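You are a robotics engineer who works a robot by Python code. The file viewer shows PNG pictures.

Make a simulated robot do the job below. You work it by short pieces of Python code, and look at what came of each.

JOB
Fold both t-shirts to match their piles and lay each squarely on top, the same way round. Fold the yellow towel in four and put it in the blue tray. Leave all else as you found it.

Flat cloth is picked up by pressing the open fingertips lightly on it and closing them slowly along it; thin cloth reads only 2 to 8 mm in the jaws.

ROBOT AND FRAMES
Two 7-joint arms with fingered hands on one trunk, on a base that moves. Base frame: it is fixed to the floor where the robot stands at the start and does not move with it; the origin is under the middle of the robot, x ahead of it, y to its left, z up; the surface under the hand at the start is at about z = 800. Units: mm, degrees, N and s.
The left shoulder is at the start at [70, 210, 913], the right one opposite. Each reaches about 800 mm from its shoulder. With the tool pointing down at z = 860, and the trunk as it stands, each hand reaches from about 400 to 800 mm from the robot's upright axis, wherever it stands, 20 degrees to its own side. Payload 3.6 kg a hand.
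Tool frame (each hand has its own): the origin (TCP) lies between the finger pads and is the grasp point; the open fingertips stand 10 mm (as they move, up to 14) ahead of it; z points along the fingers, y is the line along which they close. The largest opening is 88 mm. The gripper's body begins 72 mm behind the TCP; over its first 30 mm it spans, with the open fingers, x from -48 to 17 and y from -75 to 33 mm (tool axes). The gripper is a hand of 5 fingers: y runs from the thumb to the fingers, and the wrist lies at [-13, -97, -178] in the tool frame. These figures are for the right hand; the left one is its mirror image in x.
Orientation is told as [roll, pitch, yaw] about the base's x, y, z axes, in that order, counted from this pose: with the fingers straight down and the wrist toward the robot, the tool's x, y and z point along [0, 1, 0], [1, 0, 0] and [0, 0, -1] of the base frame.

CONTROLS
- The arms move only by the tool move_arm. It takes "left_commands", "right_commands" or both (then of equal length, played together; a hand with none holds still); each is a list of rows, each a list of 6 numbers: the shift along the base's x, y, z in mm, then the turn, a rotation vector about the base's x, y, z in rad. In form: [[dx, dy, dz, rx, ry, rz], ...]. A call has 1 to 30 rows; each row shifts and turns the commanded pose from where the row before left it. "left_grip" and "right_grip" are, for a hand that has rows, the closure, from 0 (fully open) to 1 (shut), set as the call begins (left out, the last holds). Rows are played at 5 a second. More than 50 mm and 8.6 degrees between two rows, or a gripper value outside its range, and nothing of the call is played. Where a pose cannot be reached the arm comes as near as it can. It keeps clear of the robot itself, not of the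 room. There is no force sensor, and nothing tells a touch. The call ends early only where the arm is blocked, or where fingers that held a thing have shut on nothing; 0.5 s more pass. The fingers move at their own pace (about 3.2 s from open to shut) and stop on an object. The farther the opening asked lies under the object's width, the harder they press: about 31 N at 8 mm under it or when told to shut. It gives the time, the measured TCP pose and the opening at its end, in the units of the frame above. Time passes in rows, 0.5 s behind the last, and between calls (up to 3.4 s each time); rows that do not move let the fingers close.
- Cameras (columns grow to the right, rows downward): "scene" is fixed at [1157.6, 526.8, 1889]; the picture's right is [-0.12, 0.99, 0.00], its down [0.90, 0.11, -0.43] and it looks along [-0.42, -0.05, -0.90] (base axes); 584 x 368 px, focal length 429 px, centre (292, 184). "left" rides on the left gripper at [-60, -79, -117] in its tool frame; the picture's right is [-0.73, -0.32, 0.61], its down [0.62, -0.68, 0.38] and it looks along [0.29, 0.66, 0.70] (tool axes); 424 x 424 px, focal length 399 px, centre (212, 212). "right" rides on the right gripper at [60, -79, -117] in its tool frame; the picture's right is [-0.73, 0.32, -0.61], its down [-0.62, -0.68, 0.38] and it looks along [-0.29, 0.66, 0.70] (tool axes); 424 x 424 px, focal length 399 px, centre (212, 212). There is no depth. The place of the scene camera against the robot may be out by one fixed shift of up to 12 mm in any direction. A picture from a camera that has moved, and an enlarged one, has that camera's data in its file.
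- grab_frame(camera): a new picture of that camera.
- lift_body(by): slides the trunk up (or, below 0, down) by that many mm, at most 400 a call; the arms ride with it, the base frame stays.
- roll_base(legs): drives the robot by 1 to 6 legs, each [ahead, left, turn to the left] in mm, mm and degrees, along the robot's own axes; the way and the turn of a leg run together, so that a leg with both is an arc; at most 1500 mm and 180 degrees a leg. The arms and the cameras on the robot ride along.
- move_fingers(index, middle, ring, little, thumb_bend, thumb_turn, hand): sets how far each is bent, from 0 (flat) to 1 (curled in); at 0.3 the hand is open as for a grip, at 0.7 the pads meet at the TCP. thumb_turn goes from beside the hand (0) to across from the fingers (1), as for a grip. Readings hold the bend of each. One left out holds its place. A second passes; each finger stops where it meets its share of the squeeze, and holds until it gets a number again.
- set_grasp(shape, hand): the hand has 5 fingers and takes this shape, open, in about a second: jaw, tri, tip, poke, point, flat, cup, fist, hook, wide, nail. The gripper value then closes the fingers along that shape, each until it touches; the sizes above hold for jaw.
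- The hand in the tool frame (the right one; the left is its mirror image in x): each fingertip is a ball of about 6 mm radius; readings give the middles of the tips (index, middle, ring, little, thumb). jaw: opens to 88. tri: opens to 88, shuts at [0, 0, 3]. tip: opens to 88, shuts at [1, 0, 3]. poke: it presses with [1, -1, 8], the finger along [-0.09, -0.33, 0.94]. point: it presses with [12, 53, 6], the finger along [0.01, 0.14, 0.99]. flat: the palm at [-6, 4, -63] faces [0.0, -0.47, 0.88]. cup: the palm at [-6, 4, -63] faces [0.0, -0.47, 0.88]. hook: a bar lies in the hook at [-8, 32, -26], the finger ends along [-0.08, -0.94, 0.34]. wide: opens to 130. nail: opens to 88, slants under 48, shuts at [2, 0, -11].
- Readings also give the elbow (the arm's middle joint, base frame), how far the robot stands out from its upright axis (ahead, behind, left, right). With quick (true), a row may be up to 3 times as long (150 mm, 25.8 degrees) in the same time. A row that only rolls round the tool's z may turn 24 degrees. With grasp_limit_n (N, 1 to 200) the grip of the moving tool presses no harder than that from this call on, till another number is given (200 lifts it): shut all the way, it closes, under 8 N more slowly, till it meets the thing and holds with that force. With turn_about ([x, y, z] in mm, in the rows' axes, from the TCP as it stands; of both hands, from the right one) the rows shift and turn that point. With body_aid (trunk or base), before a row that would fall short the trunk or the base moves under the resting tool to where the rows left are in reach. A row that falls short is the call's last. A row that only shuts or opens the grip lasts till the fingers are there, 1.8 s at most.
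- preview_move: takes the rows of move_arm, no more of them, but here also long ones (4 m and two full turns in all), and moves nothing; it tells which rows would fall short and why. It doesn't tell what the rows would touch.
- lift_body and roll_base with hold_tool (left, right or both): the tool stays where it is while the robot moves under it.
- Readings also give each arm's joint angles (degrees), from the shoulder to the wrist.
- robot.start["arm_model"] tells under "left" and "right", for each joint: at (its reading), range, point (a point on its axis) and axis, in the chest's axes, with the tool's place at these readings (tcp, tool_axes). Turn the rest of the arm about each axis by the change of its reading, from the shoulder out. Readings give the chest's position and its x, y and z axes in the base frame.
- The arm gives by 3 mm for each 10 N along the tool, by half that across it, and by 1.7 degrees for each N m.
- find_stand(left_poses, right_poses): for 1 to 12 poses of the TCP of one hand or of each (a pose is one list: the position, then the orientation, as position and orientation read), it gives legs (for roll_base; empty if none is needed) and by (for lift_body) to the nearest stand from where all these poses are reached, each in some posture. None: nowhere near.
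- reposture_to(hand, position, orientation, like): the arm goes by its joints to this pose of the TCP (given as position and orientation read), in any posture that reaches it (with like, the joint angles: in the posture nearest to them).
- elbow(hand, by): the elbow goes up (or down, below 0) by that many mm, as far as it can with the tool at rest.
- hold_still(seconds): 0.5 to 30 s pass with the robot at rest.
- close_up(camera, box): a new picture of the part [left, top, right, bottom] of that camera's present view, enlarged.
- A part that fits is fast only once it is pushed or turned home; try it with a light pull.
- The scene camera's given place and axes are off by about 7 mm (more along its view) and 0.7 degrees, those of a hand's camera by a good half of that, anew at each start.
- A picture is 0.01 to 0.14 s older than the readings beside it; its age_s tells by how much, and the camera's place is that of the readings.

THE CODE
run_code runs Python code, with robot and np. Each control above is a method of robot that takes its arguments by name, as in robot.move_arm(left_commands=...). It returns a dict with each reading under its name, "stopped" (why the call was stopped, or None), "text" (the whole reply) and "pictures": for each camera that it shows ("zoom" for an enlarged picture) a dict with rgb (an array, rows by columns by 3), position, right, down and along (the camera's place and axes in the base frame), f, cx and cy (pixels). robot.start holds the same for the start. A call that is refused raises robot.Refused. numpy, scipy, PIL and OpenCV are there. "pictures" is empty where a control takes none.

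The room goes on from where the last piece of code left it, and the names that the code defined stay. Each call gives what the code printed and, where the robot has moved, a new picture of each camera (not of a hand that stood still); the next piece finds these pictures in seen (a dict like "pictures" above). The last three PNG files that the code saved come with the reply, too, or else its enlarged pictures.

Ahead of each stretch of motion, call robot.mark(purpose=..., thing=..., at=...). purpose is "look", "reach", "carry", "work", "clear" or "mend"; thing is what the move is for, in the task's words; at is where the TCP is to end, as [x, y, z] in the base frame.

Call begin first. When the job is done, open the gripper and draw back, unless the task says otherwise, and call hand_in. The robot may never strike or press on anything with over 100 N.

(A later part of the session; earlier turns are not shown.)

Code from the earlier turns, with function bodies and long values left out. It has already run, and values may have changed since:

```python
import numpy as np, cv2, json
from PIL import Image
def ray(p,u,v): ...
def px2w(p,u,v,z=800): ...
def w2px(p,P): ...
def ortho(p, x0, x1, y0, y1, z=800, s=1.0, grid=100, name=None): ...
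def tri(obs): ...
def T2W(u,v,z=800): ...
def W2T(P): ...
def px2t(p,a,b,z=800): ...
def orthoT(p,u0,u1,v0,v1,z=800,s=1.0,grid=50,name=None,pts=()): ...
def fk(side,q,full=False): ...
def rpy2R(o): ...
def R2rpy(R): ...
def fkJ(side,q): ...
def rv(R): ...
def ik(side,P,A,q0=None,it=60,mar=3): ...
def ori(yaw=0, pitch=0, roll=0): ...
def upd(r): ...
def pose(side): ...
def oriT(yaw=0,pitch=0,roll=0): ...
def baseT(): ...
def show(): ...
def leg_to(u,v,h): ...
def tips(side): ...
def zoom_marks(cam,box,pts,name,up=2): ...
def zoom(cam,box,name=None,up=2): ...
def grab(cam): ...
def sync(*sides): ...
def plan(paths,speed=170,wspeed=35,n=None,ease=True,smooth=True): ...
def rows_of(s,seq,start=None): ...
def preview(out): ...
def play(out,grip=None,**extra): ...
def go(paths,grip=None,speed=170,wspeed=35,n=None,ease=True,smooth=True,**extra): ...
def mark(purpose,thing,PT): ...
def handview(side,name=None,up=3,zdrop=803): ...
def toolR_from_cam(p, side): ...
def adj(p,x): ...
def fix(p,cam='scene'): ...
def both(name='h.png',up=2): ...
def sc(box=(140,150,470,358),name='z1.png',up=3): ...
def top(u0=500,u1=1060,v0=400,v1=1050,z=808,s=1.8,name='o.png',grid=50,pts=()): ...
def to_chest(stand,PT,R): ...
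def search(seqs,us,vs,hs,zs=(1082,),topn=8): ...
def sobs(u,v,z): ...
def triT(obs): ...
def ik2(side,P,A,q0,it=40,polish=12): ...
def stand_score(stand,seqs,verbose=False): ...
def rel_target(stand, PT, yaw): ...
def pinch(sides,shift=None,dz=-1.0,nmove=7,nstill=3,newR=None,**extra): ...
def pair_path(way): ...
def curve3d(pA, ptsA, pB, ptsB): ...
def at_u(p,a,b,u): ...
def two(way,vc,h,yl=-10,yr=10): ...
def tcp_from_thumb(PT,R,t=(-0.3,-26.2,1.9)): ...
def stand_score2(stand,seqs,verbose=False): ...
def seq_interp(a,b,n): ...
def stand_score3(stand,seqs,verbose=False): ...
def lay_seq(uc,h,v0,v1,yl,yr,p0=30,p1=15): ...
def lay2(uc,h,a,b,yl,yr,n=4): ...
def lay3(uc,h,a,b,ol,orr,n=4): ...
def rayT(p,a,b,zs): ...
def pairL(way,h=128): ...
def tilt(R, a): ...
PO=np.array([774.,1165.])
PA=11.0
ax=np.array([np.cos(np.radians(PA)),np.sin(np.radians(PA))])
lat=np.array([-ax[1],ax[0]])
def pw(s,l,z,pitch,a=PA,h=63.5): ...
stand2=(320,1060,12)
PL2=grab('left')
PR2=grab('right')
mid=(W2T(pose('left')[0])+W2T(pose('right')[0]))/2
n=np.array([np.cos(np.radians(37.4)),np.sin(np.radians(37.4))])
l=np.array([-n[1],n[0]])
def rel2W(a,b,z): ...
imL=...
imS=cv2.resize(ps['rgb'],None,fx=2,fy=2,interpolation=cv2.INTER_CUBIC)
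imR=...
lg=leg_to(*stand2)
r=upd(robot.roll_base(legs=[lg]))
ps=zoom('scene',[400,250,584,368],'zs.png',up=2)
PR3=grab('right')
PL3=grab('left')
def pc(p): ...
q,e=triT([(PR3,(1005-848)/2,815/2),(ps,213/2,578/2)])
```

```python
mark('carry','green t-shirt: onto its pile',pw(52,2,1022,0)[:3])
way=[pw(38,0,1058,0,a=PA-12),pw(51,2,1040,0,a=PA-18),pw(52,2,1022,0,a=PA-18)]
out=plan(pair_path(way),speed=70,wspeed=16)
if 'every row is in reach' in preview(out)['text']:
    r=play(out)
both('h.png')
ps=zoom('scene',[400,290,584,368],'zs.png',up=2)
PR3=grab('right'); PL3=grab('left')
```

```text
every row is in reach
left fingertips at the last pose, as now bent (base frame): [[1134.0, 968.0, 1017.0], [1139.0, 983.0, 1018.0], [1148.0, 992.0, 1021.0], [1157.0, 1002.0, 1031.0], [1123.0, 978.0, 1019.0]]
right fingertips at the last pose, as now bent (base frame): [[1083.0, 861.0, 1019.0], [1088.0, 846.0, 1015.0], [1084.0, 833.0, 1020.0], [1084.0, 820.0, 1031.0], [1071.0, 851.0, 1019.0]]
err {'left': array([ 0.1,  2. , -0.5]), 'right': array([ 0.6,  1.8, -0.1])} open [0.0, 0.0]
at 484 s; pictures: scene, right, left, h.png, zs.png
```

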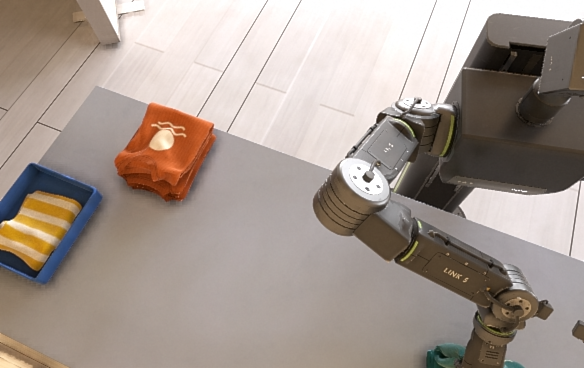

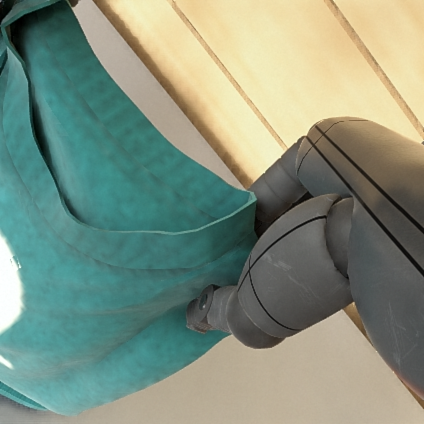

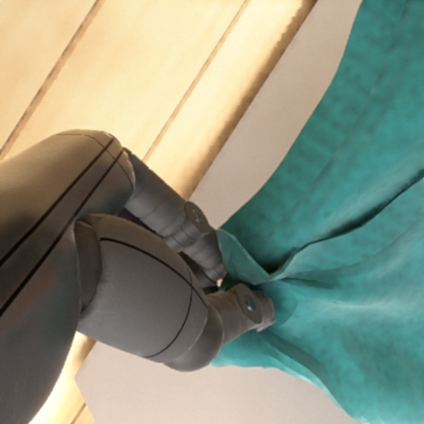

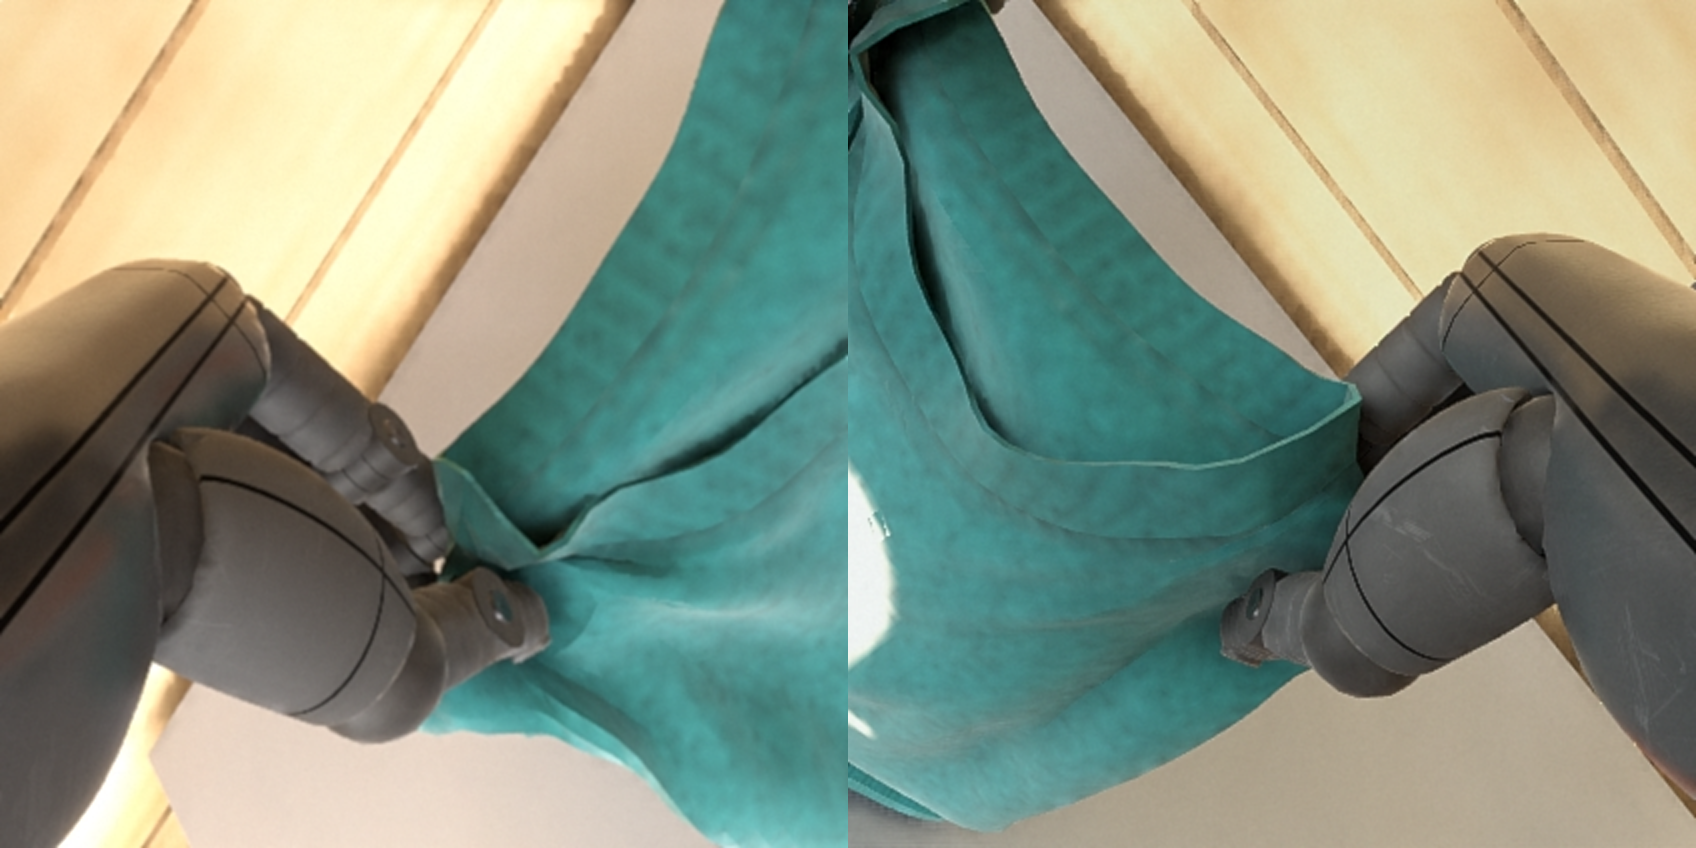

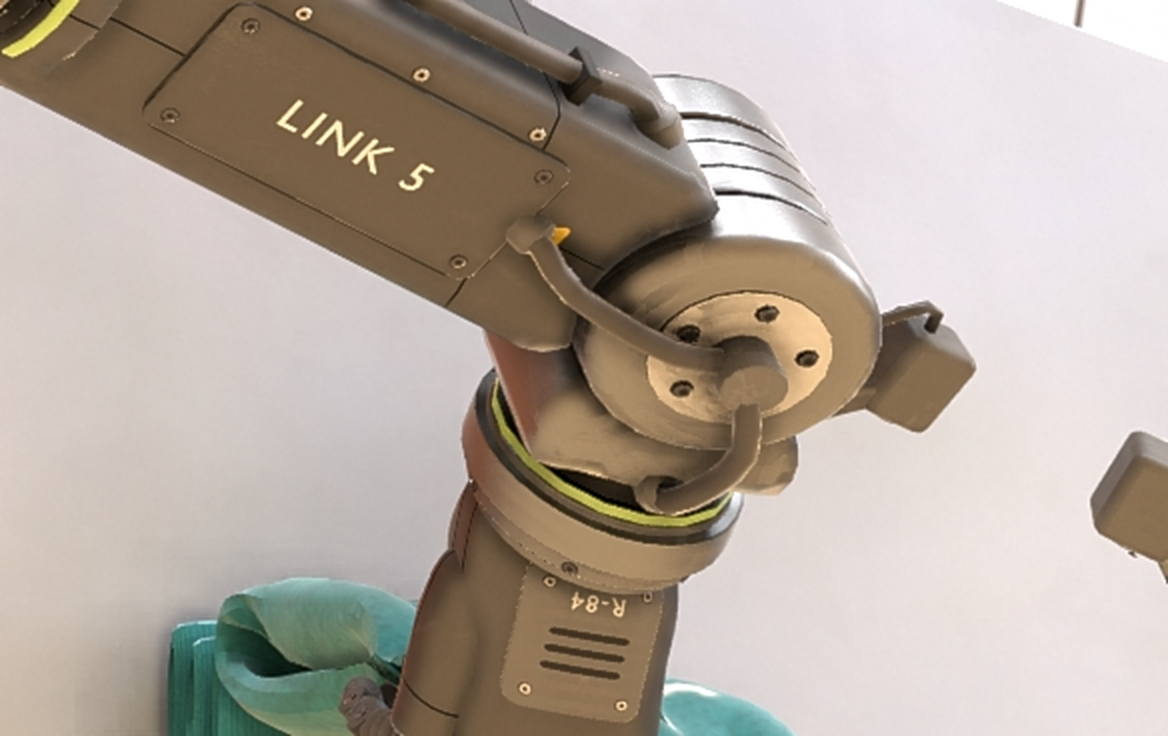

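```python
q,e=triT([(PR3,(990-848)/2,830/2),(ps,222/2,605/2)]); print('right corner',pc(q),e)
for nm,a,b in [('left',690,682),('left2',790,730),('front',410,600),('front2',300,578)]:
    print(nm,[pc(px2t(ps,a/2,b/2,z)).tolist() for z in (860,875,900,930)])
for nm,a,b in [('sil',900-848,790),('sil2',2,762)]:
    print(nm,[pc(px2t(PR3,a/2,b/2,z)).tolist() for z in (860,875,900)])
print('hands',pc(W2T(pose('left')[0])),pc(W2T(pose('right')[0])))
```

```text
right corner [ -2. -87. 868.] [0.2 0.2]
left [[-10.0, 76.0, 860.0], [-8.0, 70.0, 875.0], [-4.0, 59.0, 900.0], [0.0, 45.0, 930.0]]
left2 [[-1.0, 110.0, 860.0], [1.0, 103.0, 875.0], [4.0, 91.0, 900.0], [8.0, 77.0, 930.0]]
front [[-18.0, -20.0, 860.0], [-16.0, -25.0, 875.0], [-12.0, -34.0, 900.0], [-7.0, -45.0, 930.0]]
front2 [[-17.0, -58.0, 860.0], [-15.0, -63.0, 875.0], [-11.0, -71.0, 900.0], [-7.0, -81.0, 930.0]]
sil [[-4.0, -59.0, 860.0], [-7.0, -56.0, 875.0], [-11.0, -51.0, 900.0]]
sil2 [[-5.0, -41.0, 860.0], [-8.0, -39.0, 875.0], [-12.0, -36.0, 900.0]]
hands [  72.   64. 1022.] [  33.  -57. 1022.]
at 484 s; pictures: none, as the robot has not moved
```

```python
mark('carry','green t-shirt: onto its pile',pw(166,4,882,0)[:3])
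way=[pw(64,2,1006,1,a=PA-15.5),pw(100,3,972,2,a=PA-10),pw(135,4,933,3,a=PA-5),pw(157,4,900,3,a=PA-2),pw(166,4,882,2,a=PA-1.5)]
out=plan(pair_path(way),speed=95,wspeed=20)
if 'every row is in reach' in preview(out)['text']:
    r=play(out)
both('h.png')
ps=zoom('scene',[400,290,584,368],'zs.png',up=2)
PR3=grab('right'); PL3=grab('left')
print('hands',pc(W2T(pose('left')[0])),pc(W2T(pose('right')[0])))
```

```text
every row is in reach
left fingertips at the last pose, as now bent (base frame): [[1232.0, 965.0, 877.0], [1232.0, 980.0, 878.0], [1238.0, 993.0, 881.0], [1244.0, 1005.0, 891.0], [1219.0, 971.0, 879.0]]
right fingertips at the last pose, as now bent (base frame): [[1214.0, 849.0, 879.0], [1223.0, 836.0, 875.0], [1223.0, 823.0, 880.0], [1225.0, 810.0, 891.0], [1205.0, 834.0, 879.0]]
err {'left': array([-0.3,  1.4,  1.6]), 'right': array([-0.8,  1.5,  0.9])} open [0.0, 0.0]
hands [168.  69. 884.] [164. -58. 883.]
at 487 s; pictures: scene, right, left, h.png, zs.png
```

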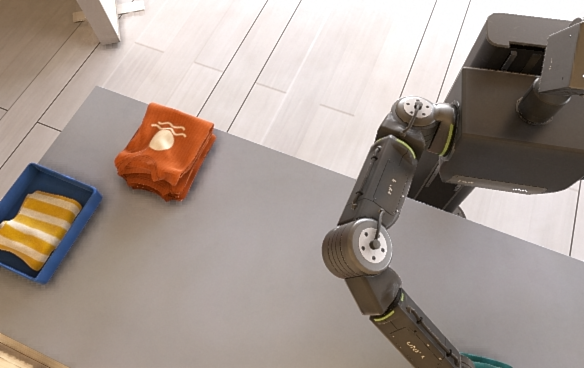

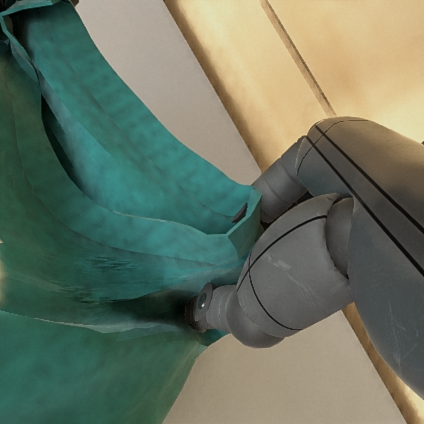

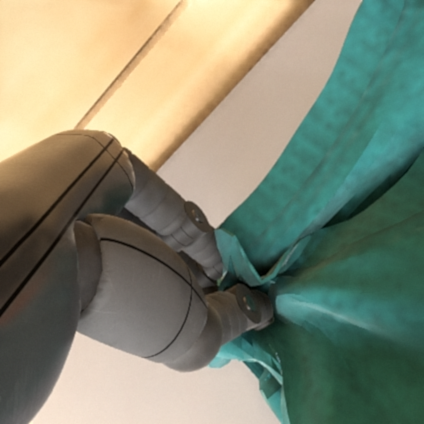

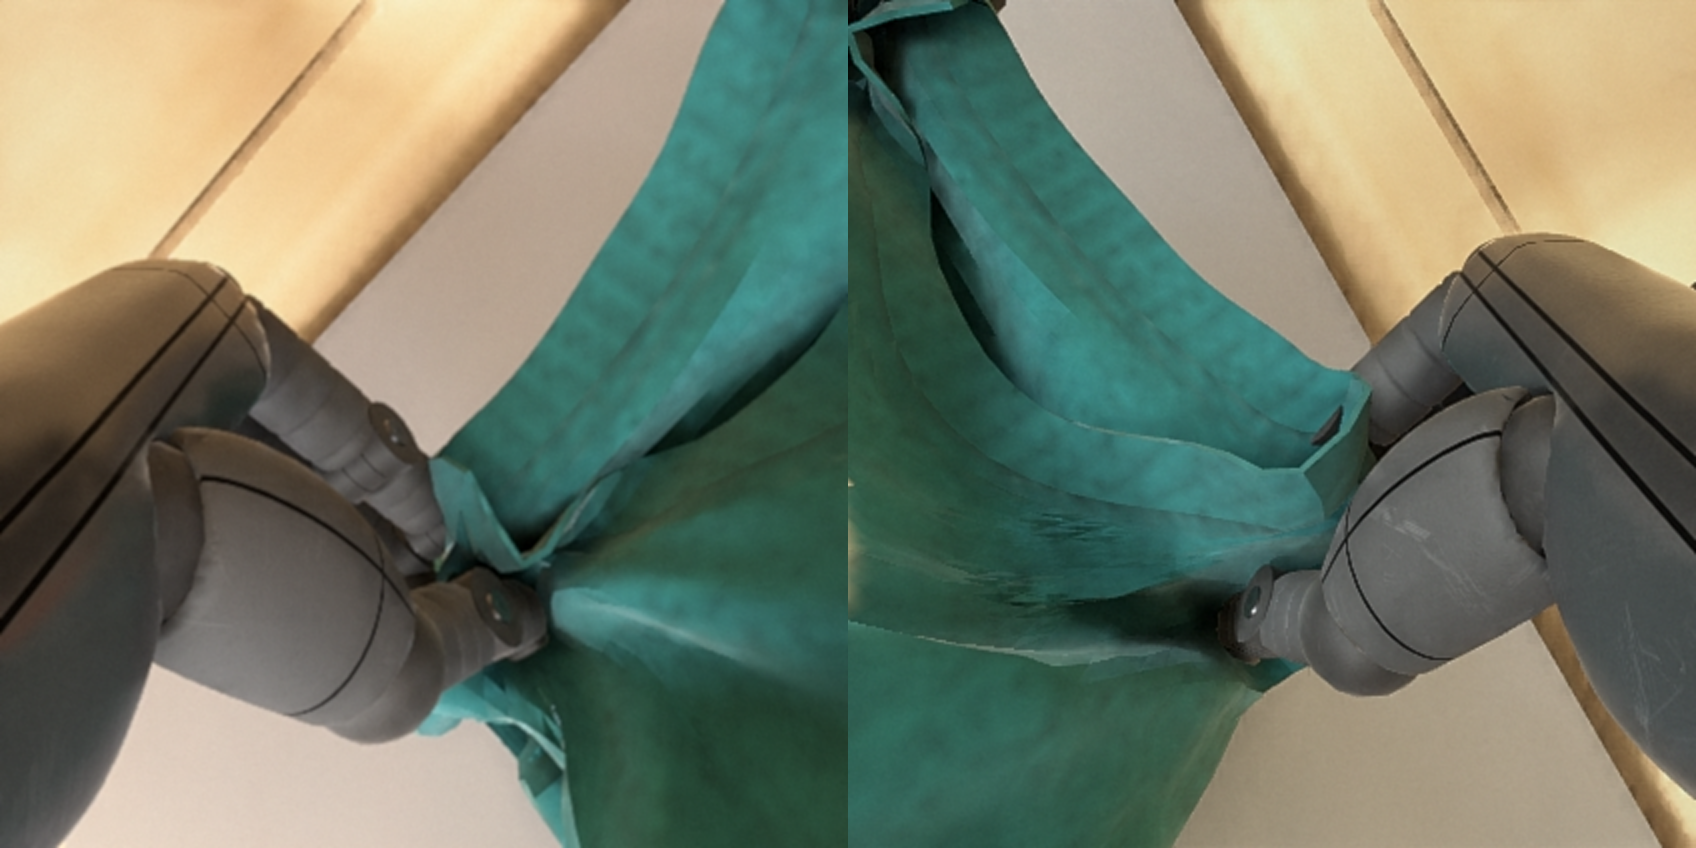

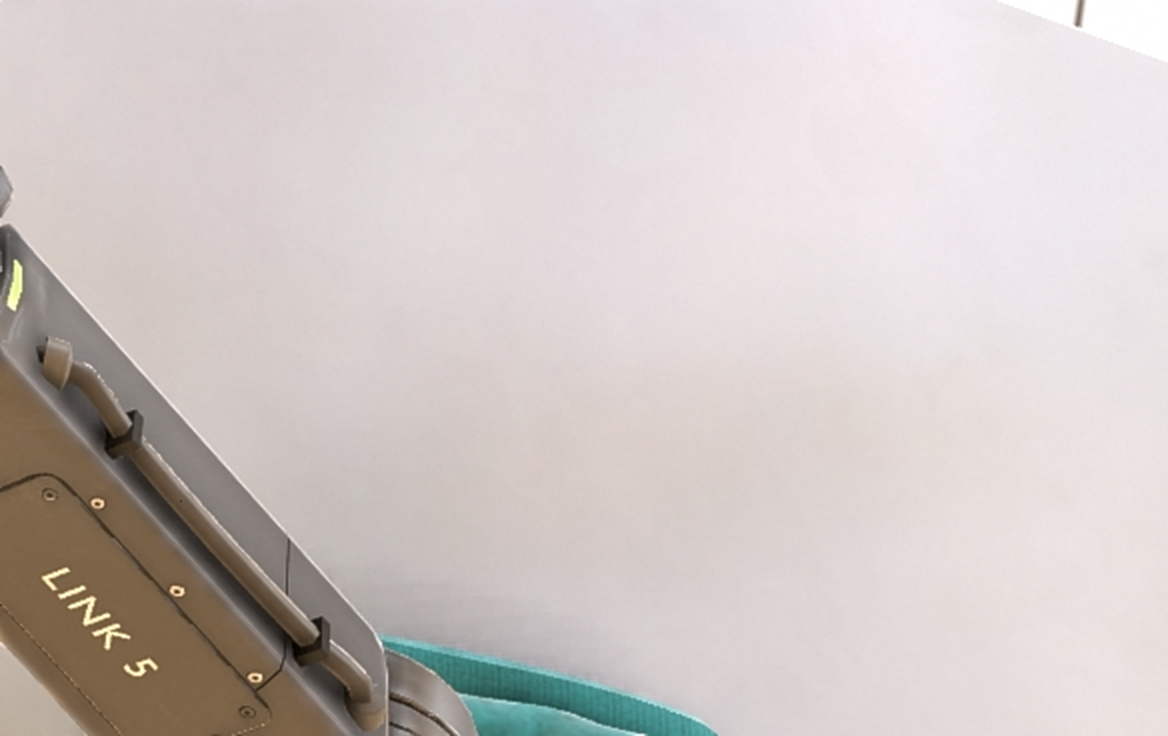

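```python
for nm,a,b in [('pk',470,696),('pk2',560,707),('pk3',640,733),('pile',400,638),('pile2',520,662),('pile3',690,718)]:
    print(nm,[pc(px2t(ps,a/2,b/2,z)).tolist() for z in (857,870,885)])
for nm,pic,a,b in [('R side',PR3,1175-848,845),('R side2',PR3,1240-848,715),('R cor',PR3,1305-848,672),('L side',PL3,578,845),('L side2',PL3,560,845),('L side3',PL3,520,775),('L cor',PL3,420,732),('print',PR3,4,565)]:
    print(nm,[pc(px2t(pic,a/2,b/2,z)).tolist() for z in (865,880,895,910)])
print(pc(W2T(PR3['position'])),pc(W2T(PL3['position'])))
```

```text
pk [[10.0, 3.0, 857.0], [11.0, -2.0, 870.0], [13.0, -8.0, 885.0]]
pk2 [[7.0, 33.0, 857.0], [9.0, 28.0, 870.0], [11.0, 22.0, 885.0]]
pk3 [[10.0, 61.0, 857.0], [12.0, 55.0, 870.0], [13.0, 49.0, 885.0]]
pile [[-5.0, -22.0, 857.0], [-3.0, -27.0, 870.0], [-1.0, -32.0, 885.0]]
pile2 [[-5.0, 19.0, 857.0], [-3.0, 14.0, 870.0], [-1.0, 9.0, 885.0]]
pile3 [[2.0, 78.0, 857.0], [3.0, 72.0, 870.0], [5.0, 65.0, 885.0]]
R side [[124.0, -88.0, 865.0], [117.0, -82.0, 880.0], [111.0, -75.0, 895.0], [104.0, -69.0, 910.0]]
R side2 [[151.0, -83.0, 865.0], [141.0, -77.0, 880.0], [131.0, -71.0, 895.0], [121.0, -65.0, 910.0]]
R cor [[171.0, -89.0, 865.0], [159.0, -82.0, 880.0], [147.0, -76.0, 895.0], [134.0, -69.0, 910.0]]
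L side [[127.0, 90.0, 865.0], [121.0, 85.0, 880.0], [115.0, 79.0, 895.0], [109.0, 74.0, 910.0]]
L side2 [[130.0, 93.0, 865.0], [123.0, 87.0, 880.0], [117.0, 81.0, 895.0], [111.0, 75.0, 910.0]]
L side3 [[143.0, 91.0, 865.0], [136.0, 85.0, 880.0], [128.0, 80.0, 895.0], [120.0, 74.0, 910.0]]
L cor [[167.0, 102.0, 865.0], [156.0, 95.0, 880.0], [146.0, 89.0, 895.0], [136.0, 82.0, 910.0]]
print [[112.0, -16.0, 865.0], [106.0, -18.0, 880.0], [101.0, -19.0, 895.0], [95.0, -21.0, 910.0]]
[  62.  -30. 1000.] [  72.   39. 1003.]
at 487 s; pictures: none, as the robot has not moved
```

```python
mark('carry','green t-shirt: square it on its pile',pw(152,3,881,0)[:3])
r=go(pair_path([pw(152,3,881,2,a=PA-1.5)]),speed=30)
both('h.png')
ps=zoom('scene',[400,290,584,368],'zs.png',up=2)
def edge_profile(pic,z):
    im=pic['rgb'].astype(int); g=(im[...,1]-im[...,0]>35)
    return g
```

```text
err {'left': array([1.7, 1.6, 1.8]), 'right': array([1.4, 2. , 0.8])} open [0.0, 0.0]
at 489 s; pictures: scene, right, left, h.png, zs.png
```

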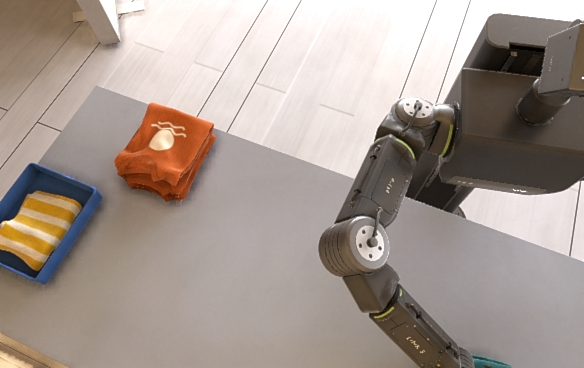

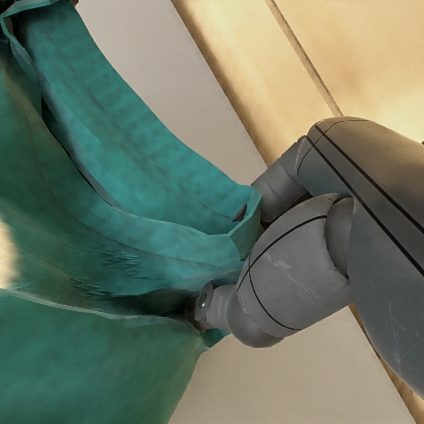

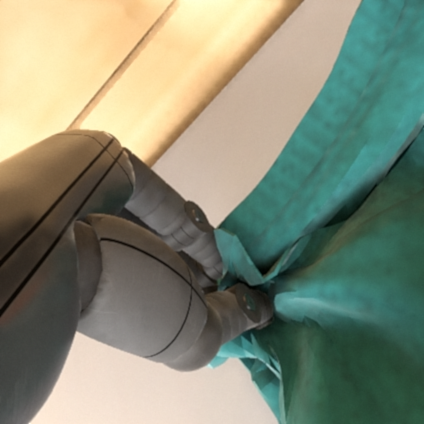

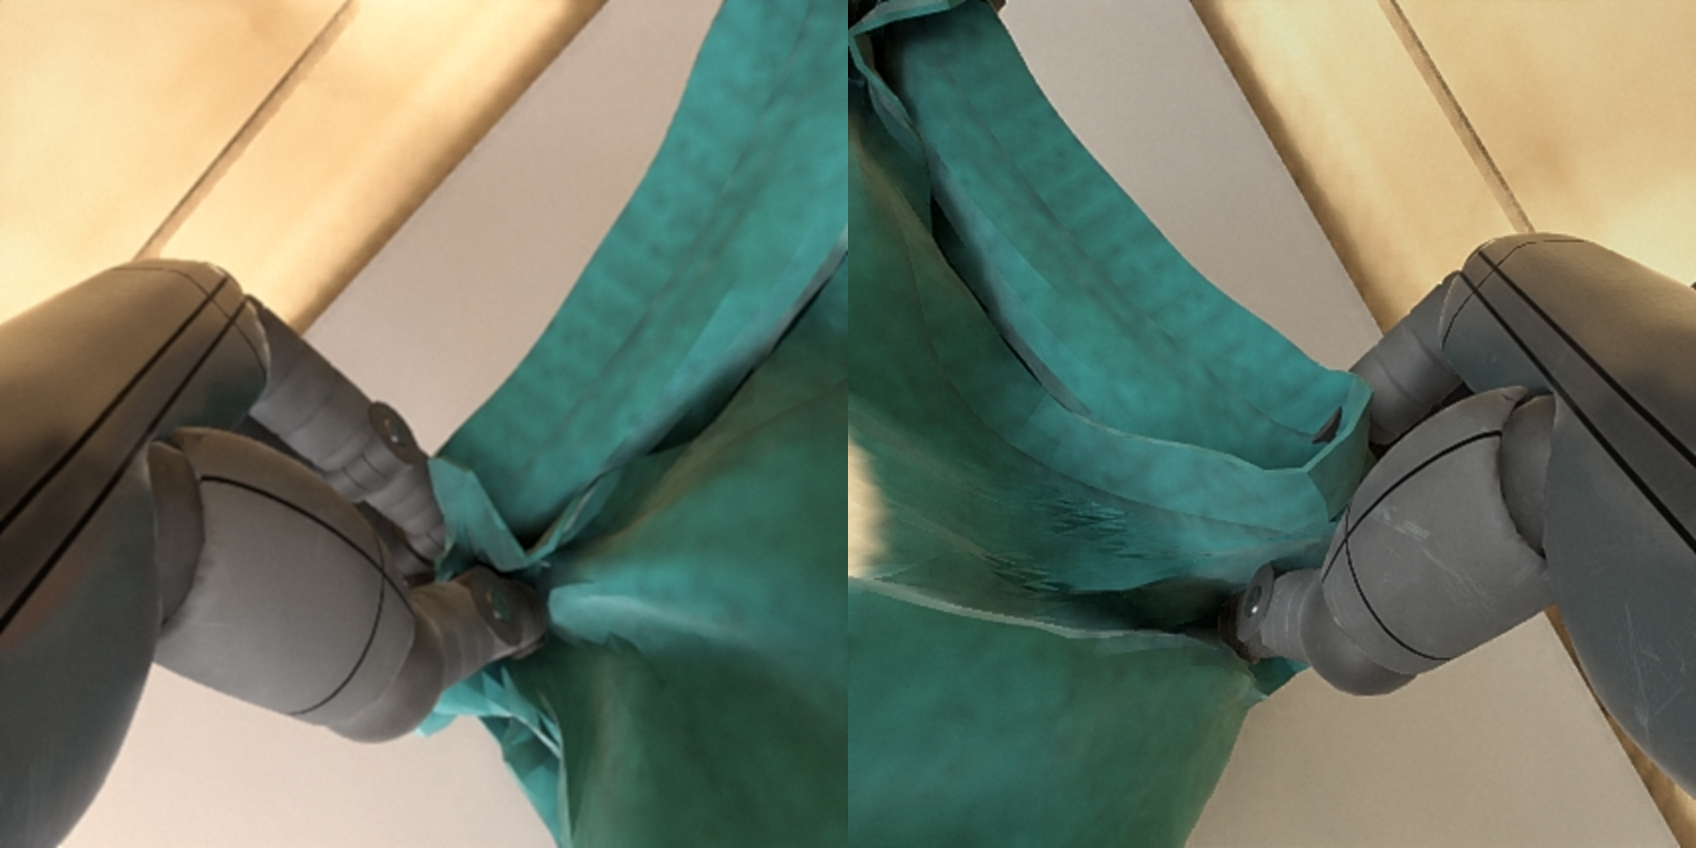

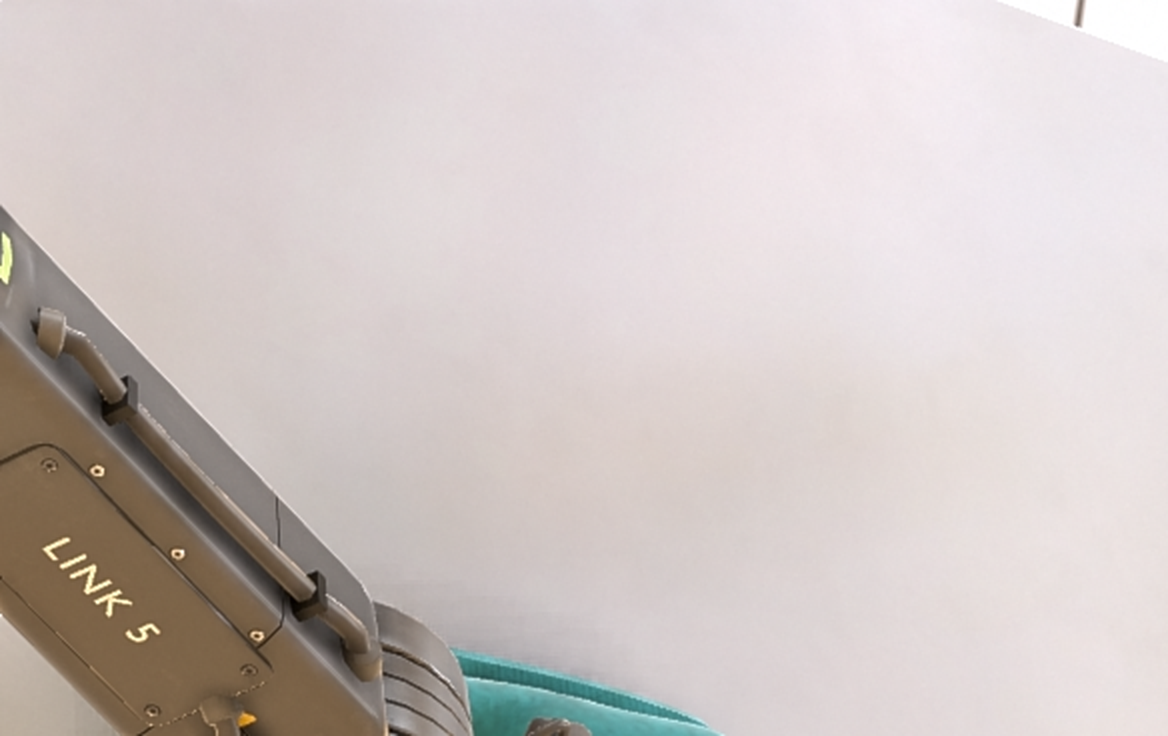

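```python
mark('clear','green t-shirt: let go on its pile',pw(180,3,890,0)[:3])
r=go(pair_path([pw(180,3,890,2,a=PA-1.5,h=66)]),grip={'left':0.4,'right':0.4},n=10,ease=False)
both('h.png')
ps=zoom('scene',[400,290,584,368],'zs.png',up=2)
print([pc(t).tolist() for t in W2T(tips('left'))],[pc(t).tolist() for t in W2T(tips('right'))])
```

```text
err {'left': array([ 0.6,  1.7, -0.8]), 'right': array([ 0.2,  1.3, -0.5])} open [53.6, 52.8]
[[213.0, 55.0, 887.0], [217.0, 69.0, 887.0], [221.0, 83.0, 890.0], [225.0, 95.0, 900.0], [150.0, 81.0, 886.0]] [[209.0, -47.0, 888.0], [212.0, -61.0, 887.0], [217.0, -73.0, 891.0], [221.0, -85.0, 900.0], [146.0, -72.0, 886.0]]
at 492 s; pictures: scene, right, left, h.png, zs.png
```

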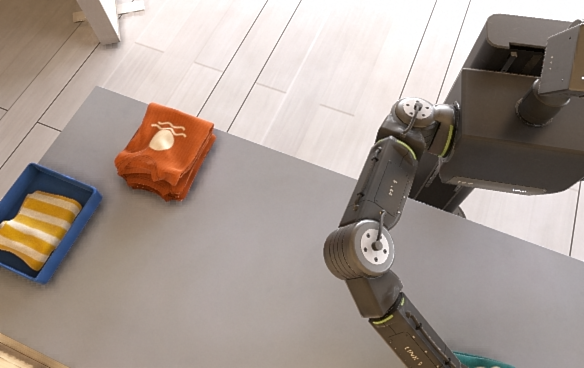

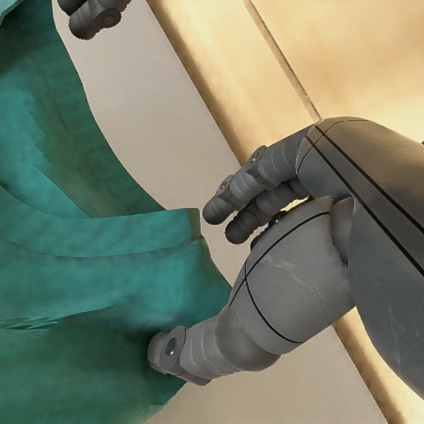

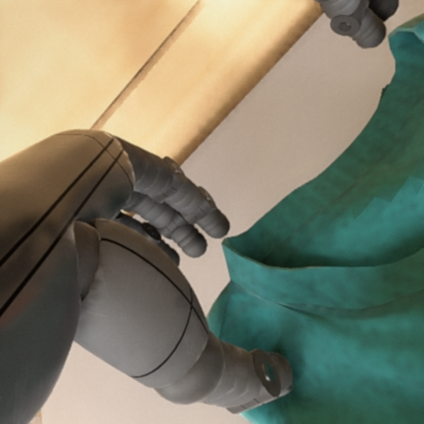

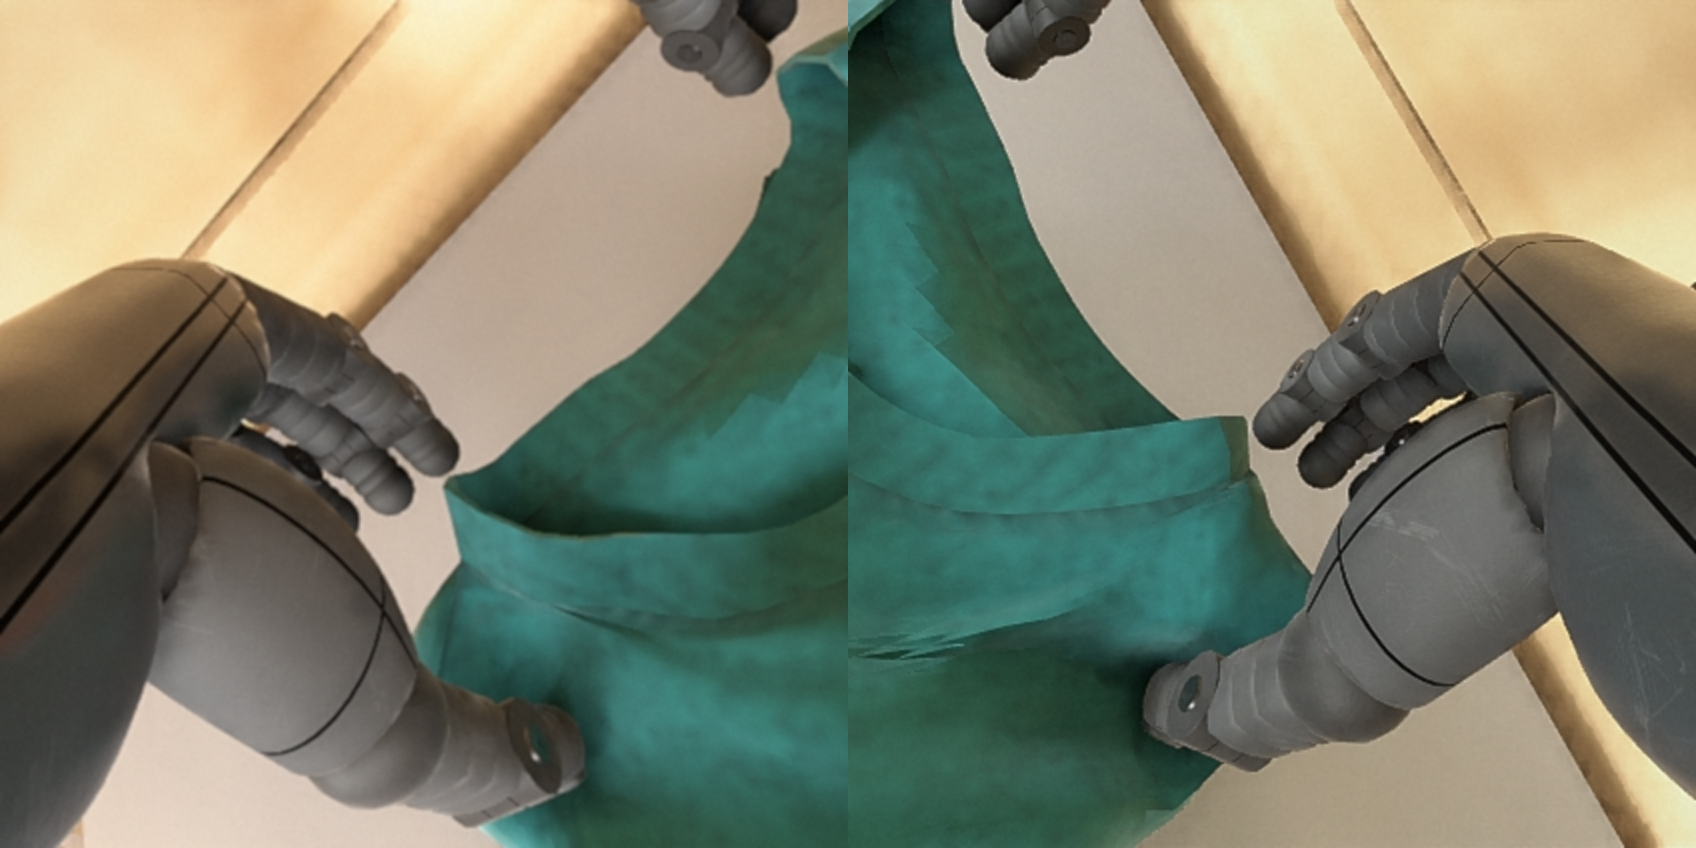

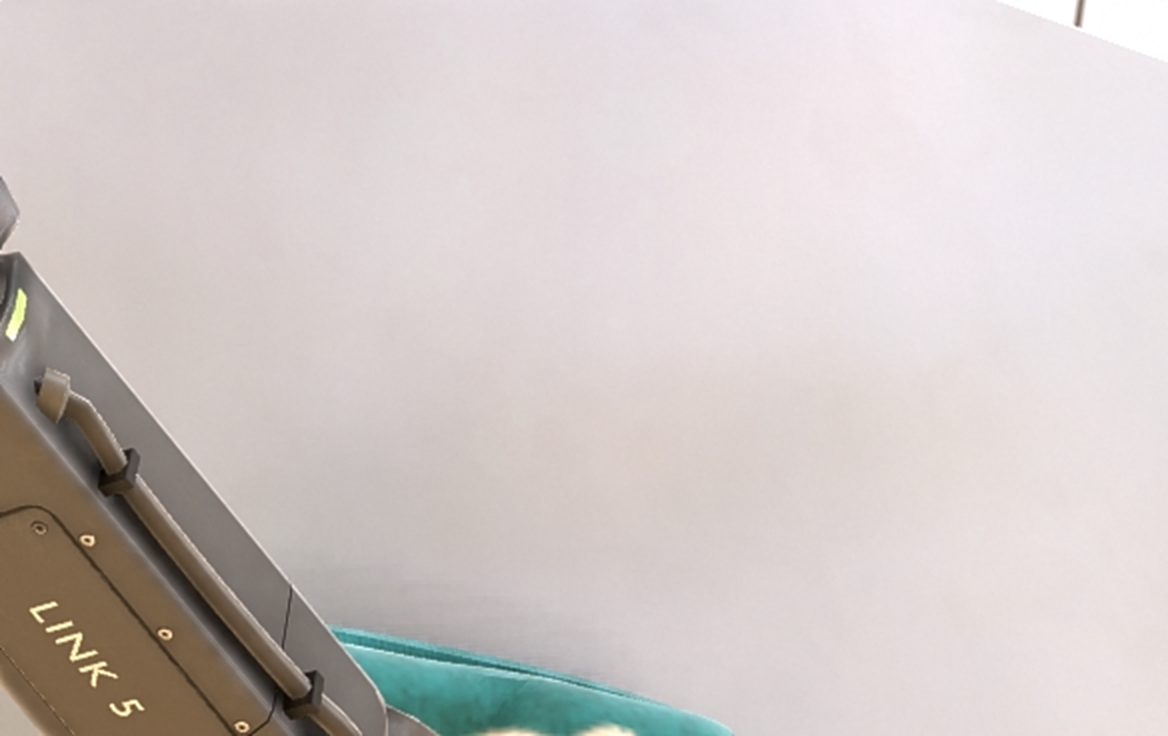

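```python
mark('clear','green t-shirt: draw back from the pile',pw(0,0,1075,0)[:3])
def pw2(s,z,pitch,h,yl,yr):
    m=PO+s*ax
    return (m[0],m[1],z,PA+90,h,PA+yl,PA+yr,pitch)
way=[pw2(183,925,2,70,-16,18),pw2(150,990,0,100,-10,12),pw2(40,1060,-3,150,0,0)]
out=plan(pair_path(way),speed=160,wspeed=30)
if 'every row is in reach' in preview(out)['text']:
    r=play(out,grip={'left':0.3,'right':0.3})
both('h.png')
PL4=grab('left'); PR4=grab('right')
a=orthoT([PL4],720,1040,1020,1340,z=885,s=2.4,grid=50); b=orthoT([PR4],720,1040,1020,1340,z=885,s=2.4,grid=50)
Image.fromarray(np.hstack([a,b])).save('o.png')
```

```text
every row is in reach
left fingertips at the last pose, as now bent (base frame): [[1142.0, 1055.0, 1055.0], [1142.0, 1069.0, 1055.0], [1144.0, 1083.0, 1058.0], [1147.0, 1096.0, 1068.0], [1075.0, 1066.0, 1058.0]]
right fingertips at the last pose, as now bent (base frame): [[1119.0, 766.0, 1055.0], [1117.0, 751.0, 1055.0], [1117.0, 738.0, 1058.0], [1118.0, 725.0, 1068.0], [1052.0, 767.0, 1059.0]]
err {'left': array([ 0.3,  1.1, -0.2]), 'right': array([ 1.1,  1.2, -1. ])} open [60.4, 60.0]
at 494 s; pictures: scene, right, left, h.png, o.png
```

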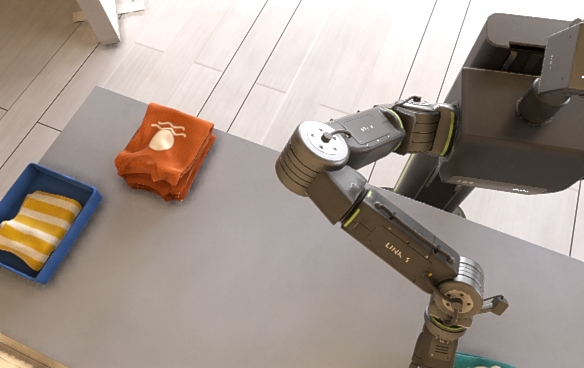

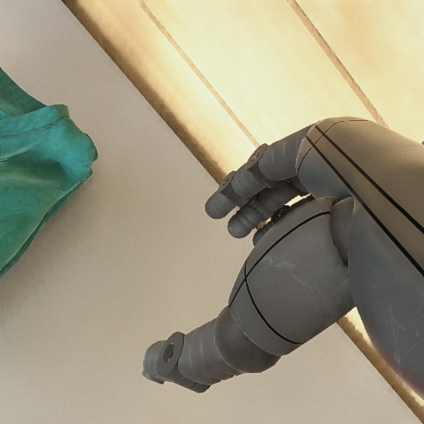

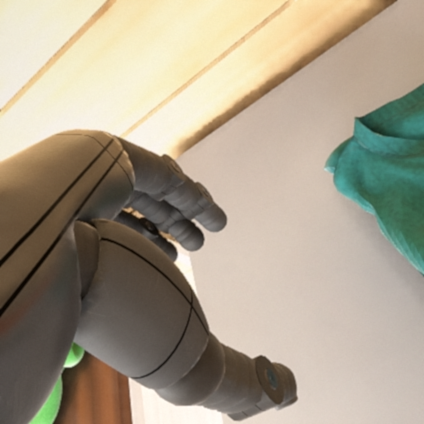

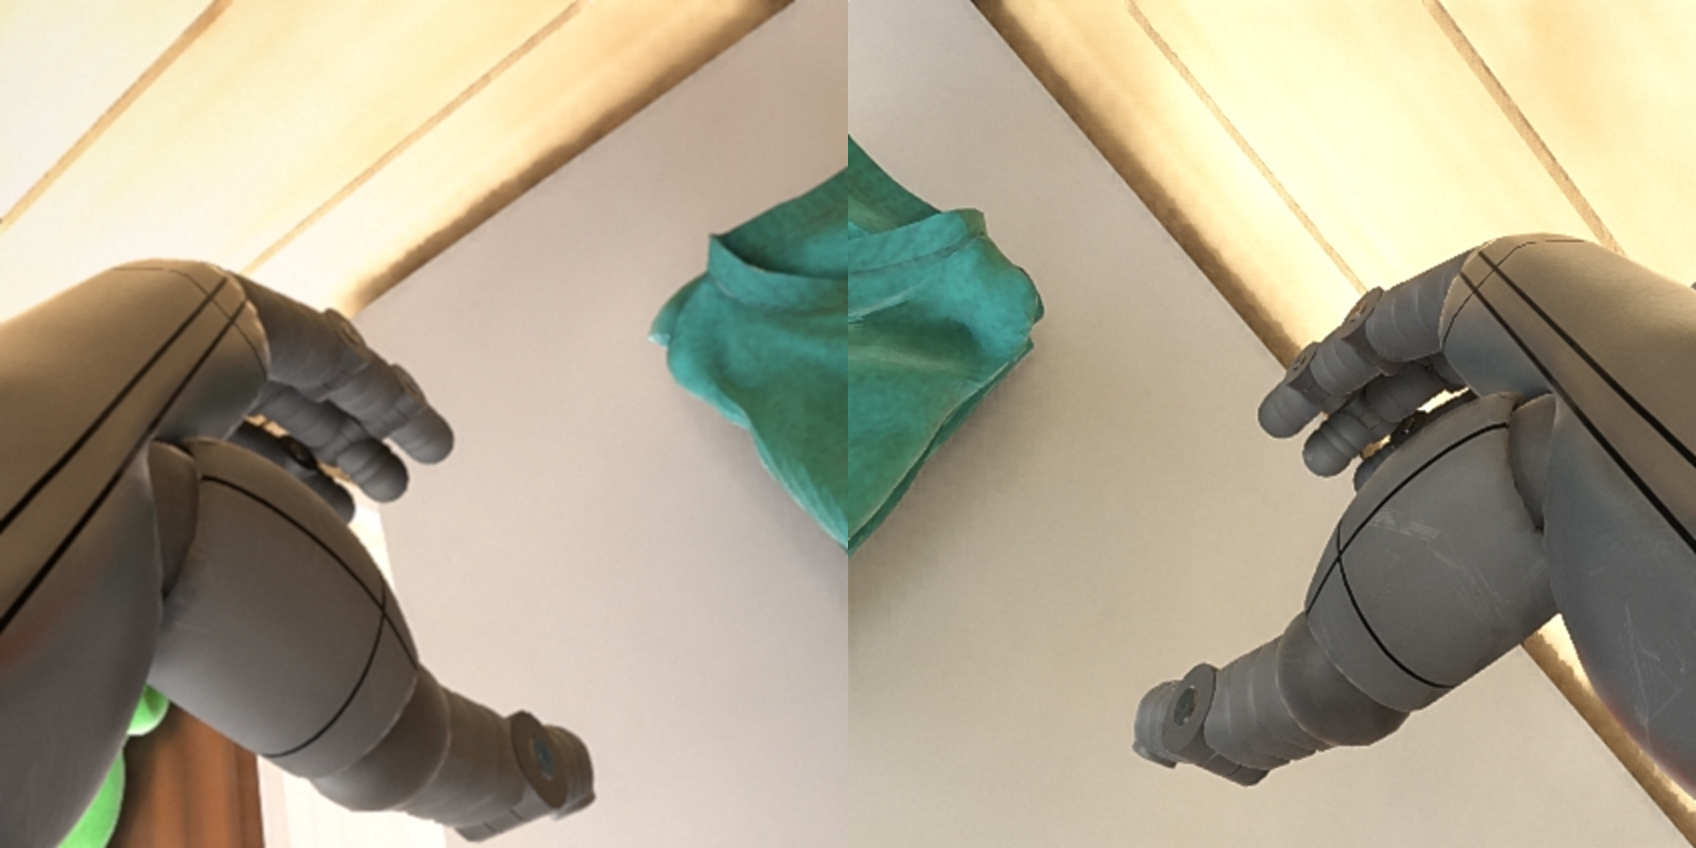

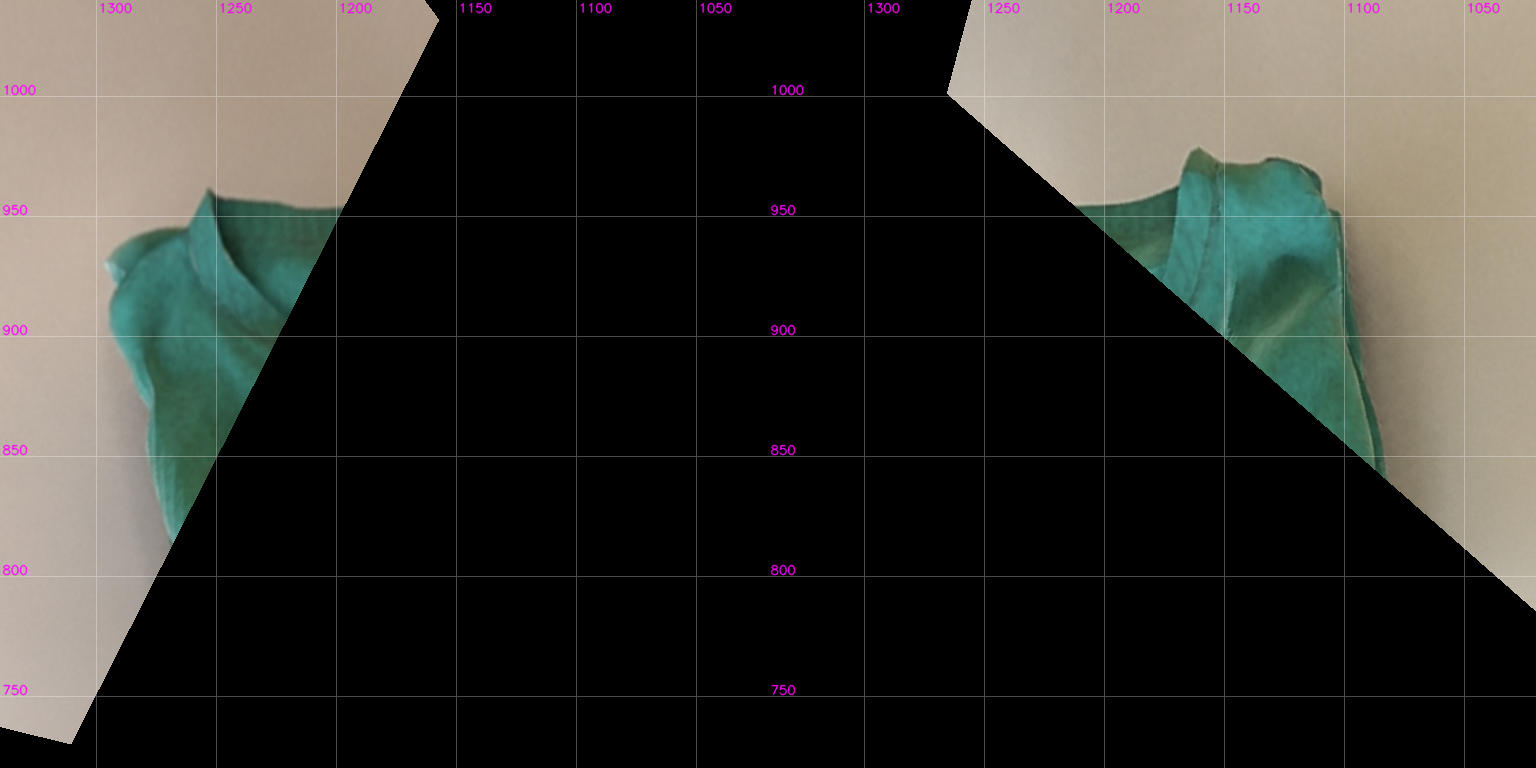

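```python
mark('clear','green t-shirt: draw back and see the pile',pw(-40,0,1040,0)[:3])
out=plan(pair_path([pw2(-45,1040,-8,175,-48,48)]),speed=140,wspeed=32)
if 'every row is in reach' in preview(out)['text']:
    r=play(out)
both('h.png')
PL5=grab('left'); PR5=grab('right')
a=orthoT([PL5],720,1040,1020,1340,z=885,s=2.4,grid=50); b=orthoT([PR5],720,1040,1020,1340,z=885,s=2.4,grid=50)
Image.fromarray(np.hstack([a,b])).save('o.png')
```

```text
every row is in reach
left fingertips at the last pose, as now bent (base frame): [[1044.0, 1063.0, 1031.0], [1055.0, 1072.0, 1031.0], [1067.0, 1079.0, 1034.0], [1079.0, 1086.0, 1045.0], [1004.0, 1124.0, 1041.0]]
right fingertips at the last pose, as now bent (base frame): [[1022.0, 774.0, 1031.0], [1032.0, 763.0, 1031.0], [1042.0, 754.0, 1034.0], [1049.0, 745.0, 1044.0], [972.0, 720.0, 1042.0]]
err {'left': array([ 0.1,  0.8, -0.6]), 'right': array([ 0.5,  1.5, -0.8])} open [60.4, 60.0]
at 497 s; pictures: scene, right, left, h.png, o.png
```

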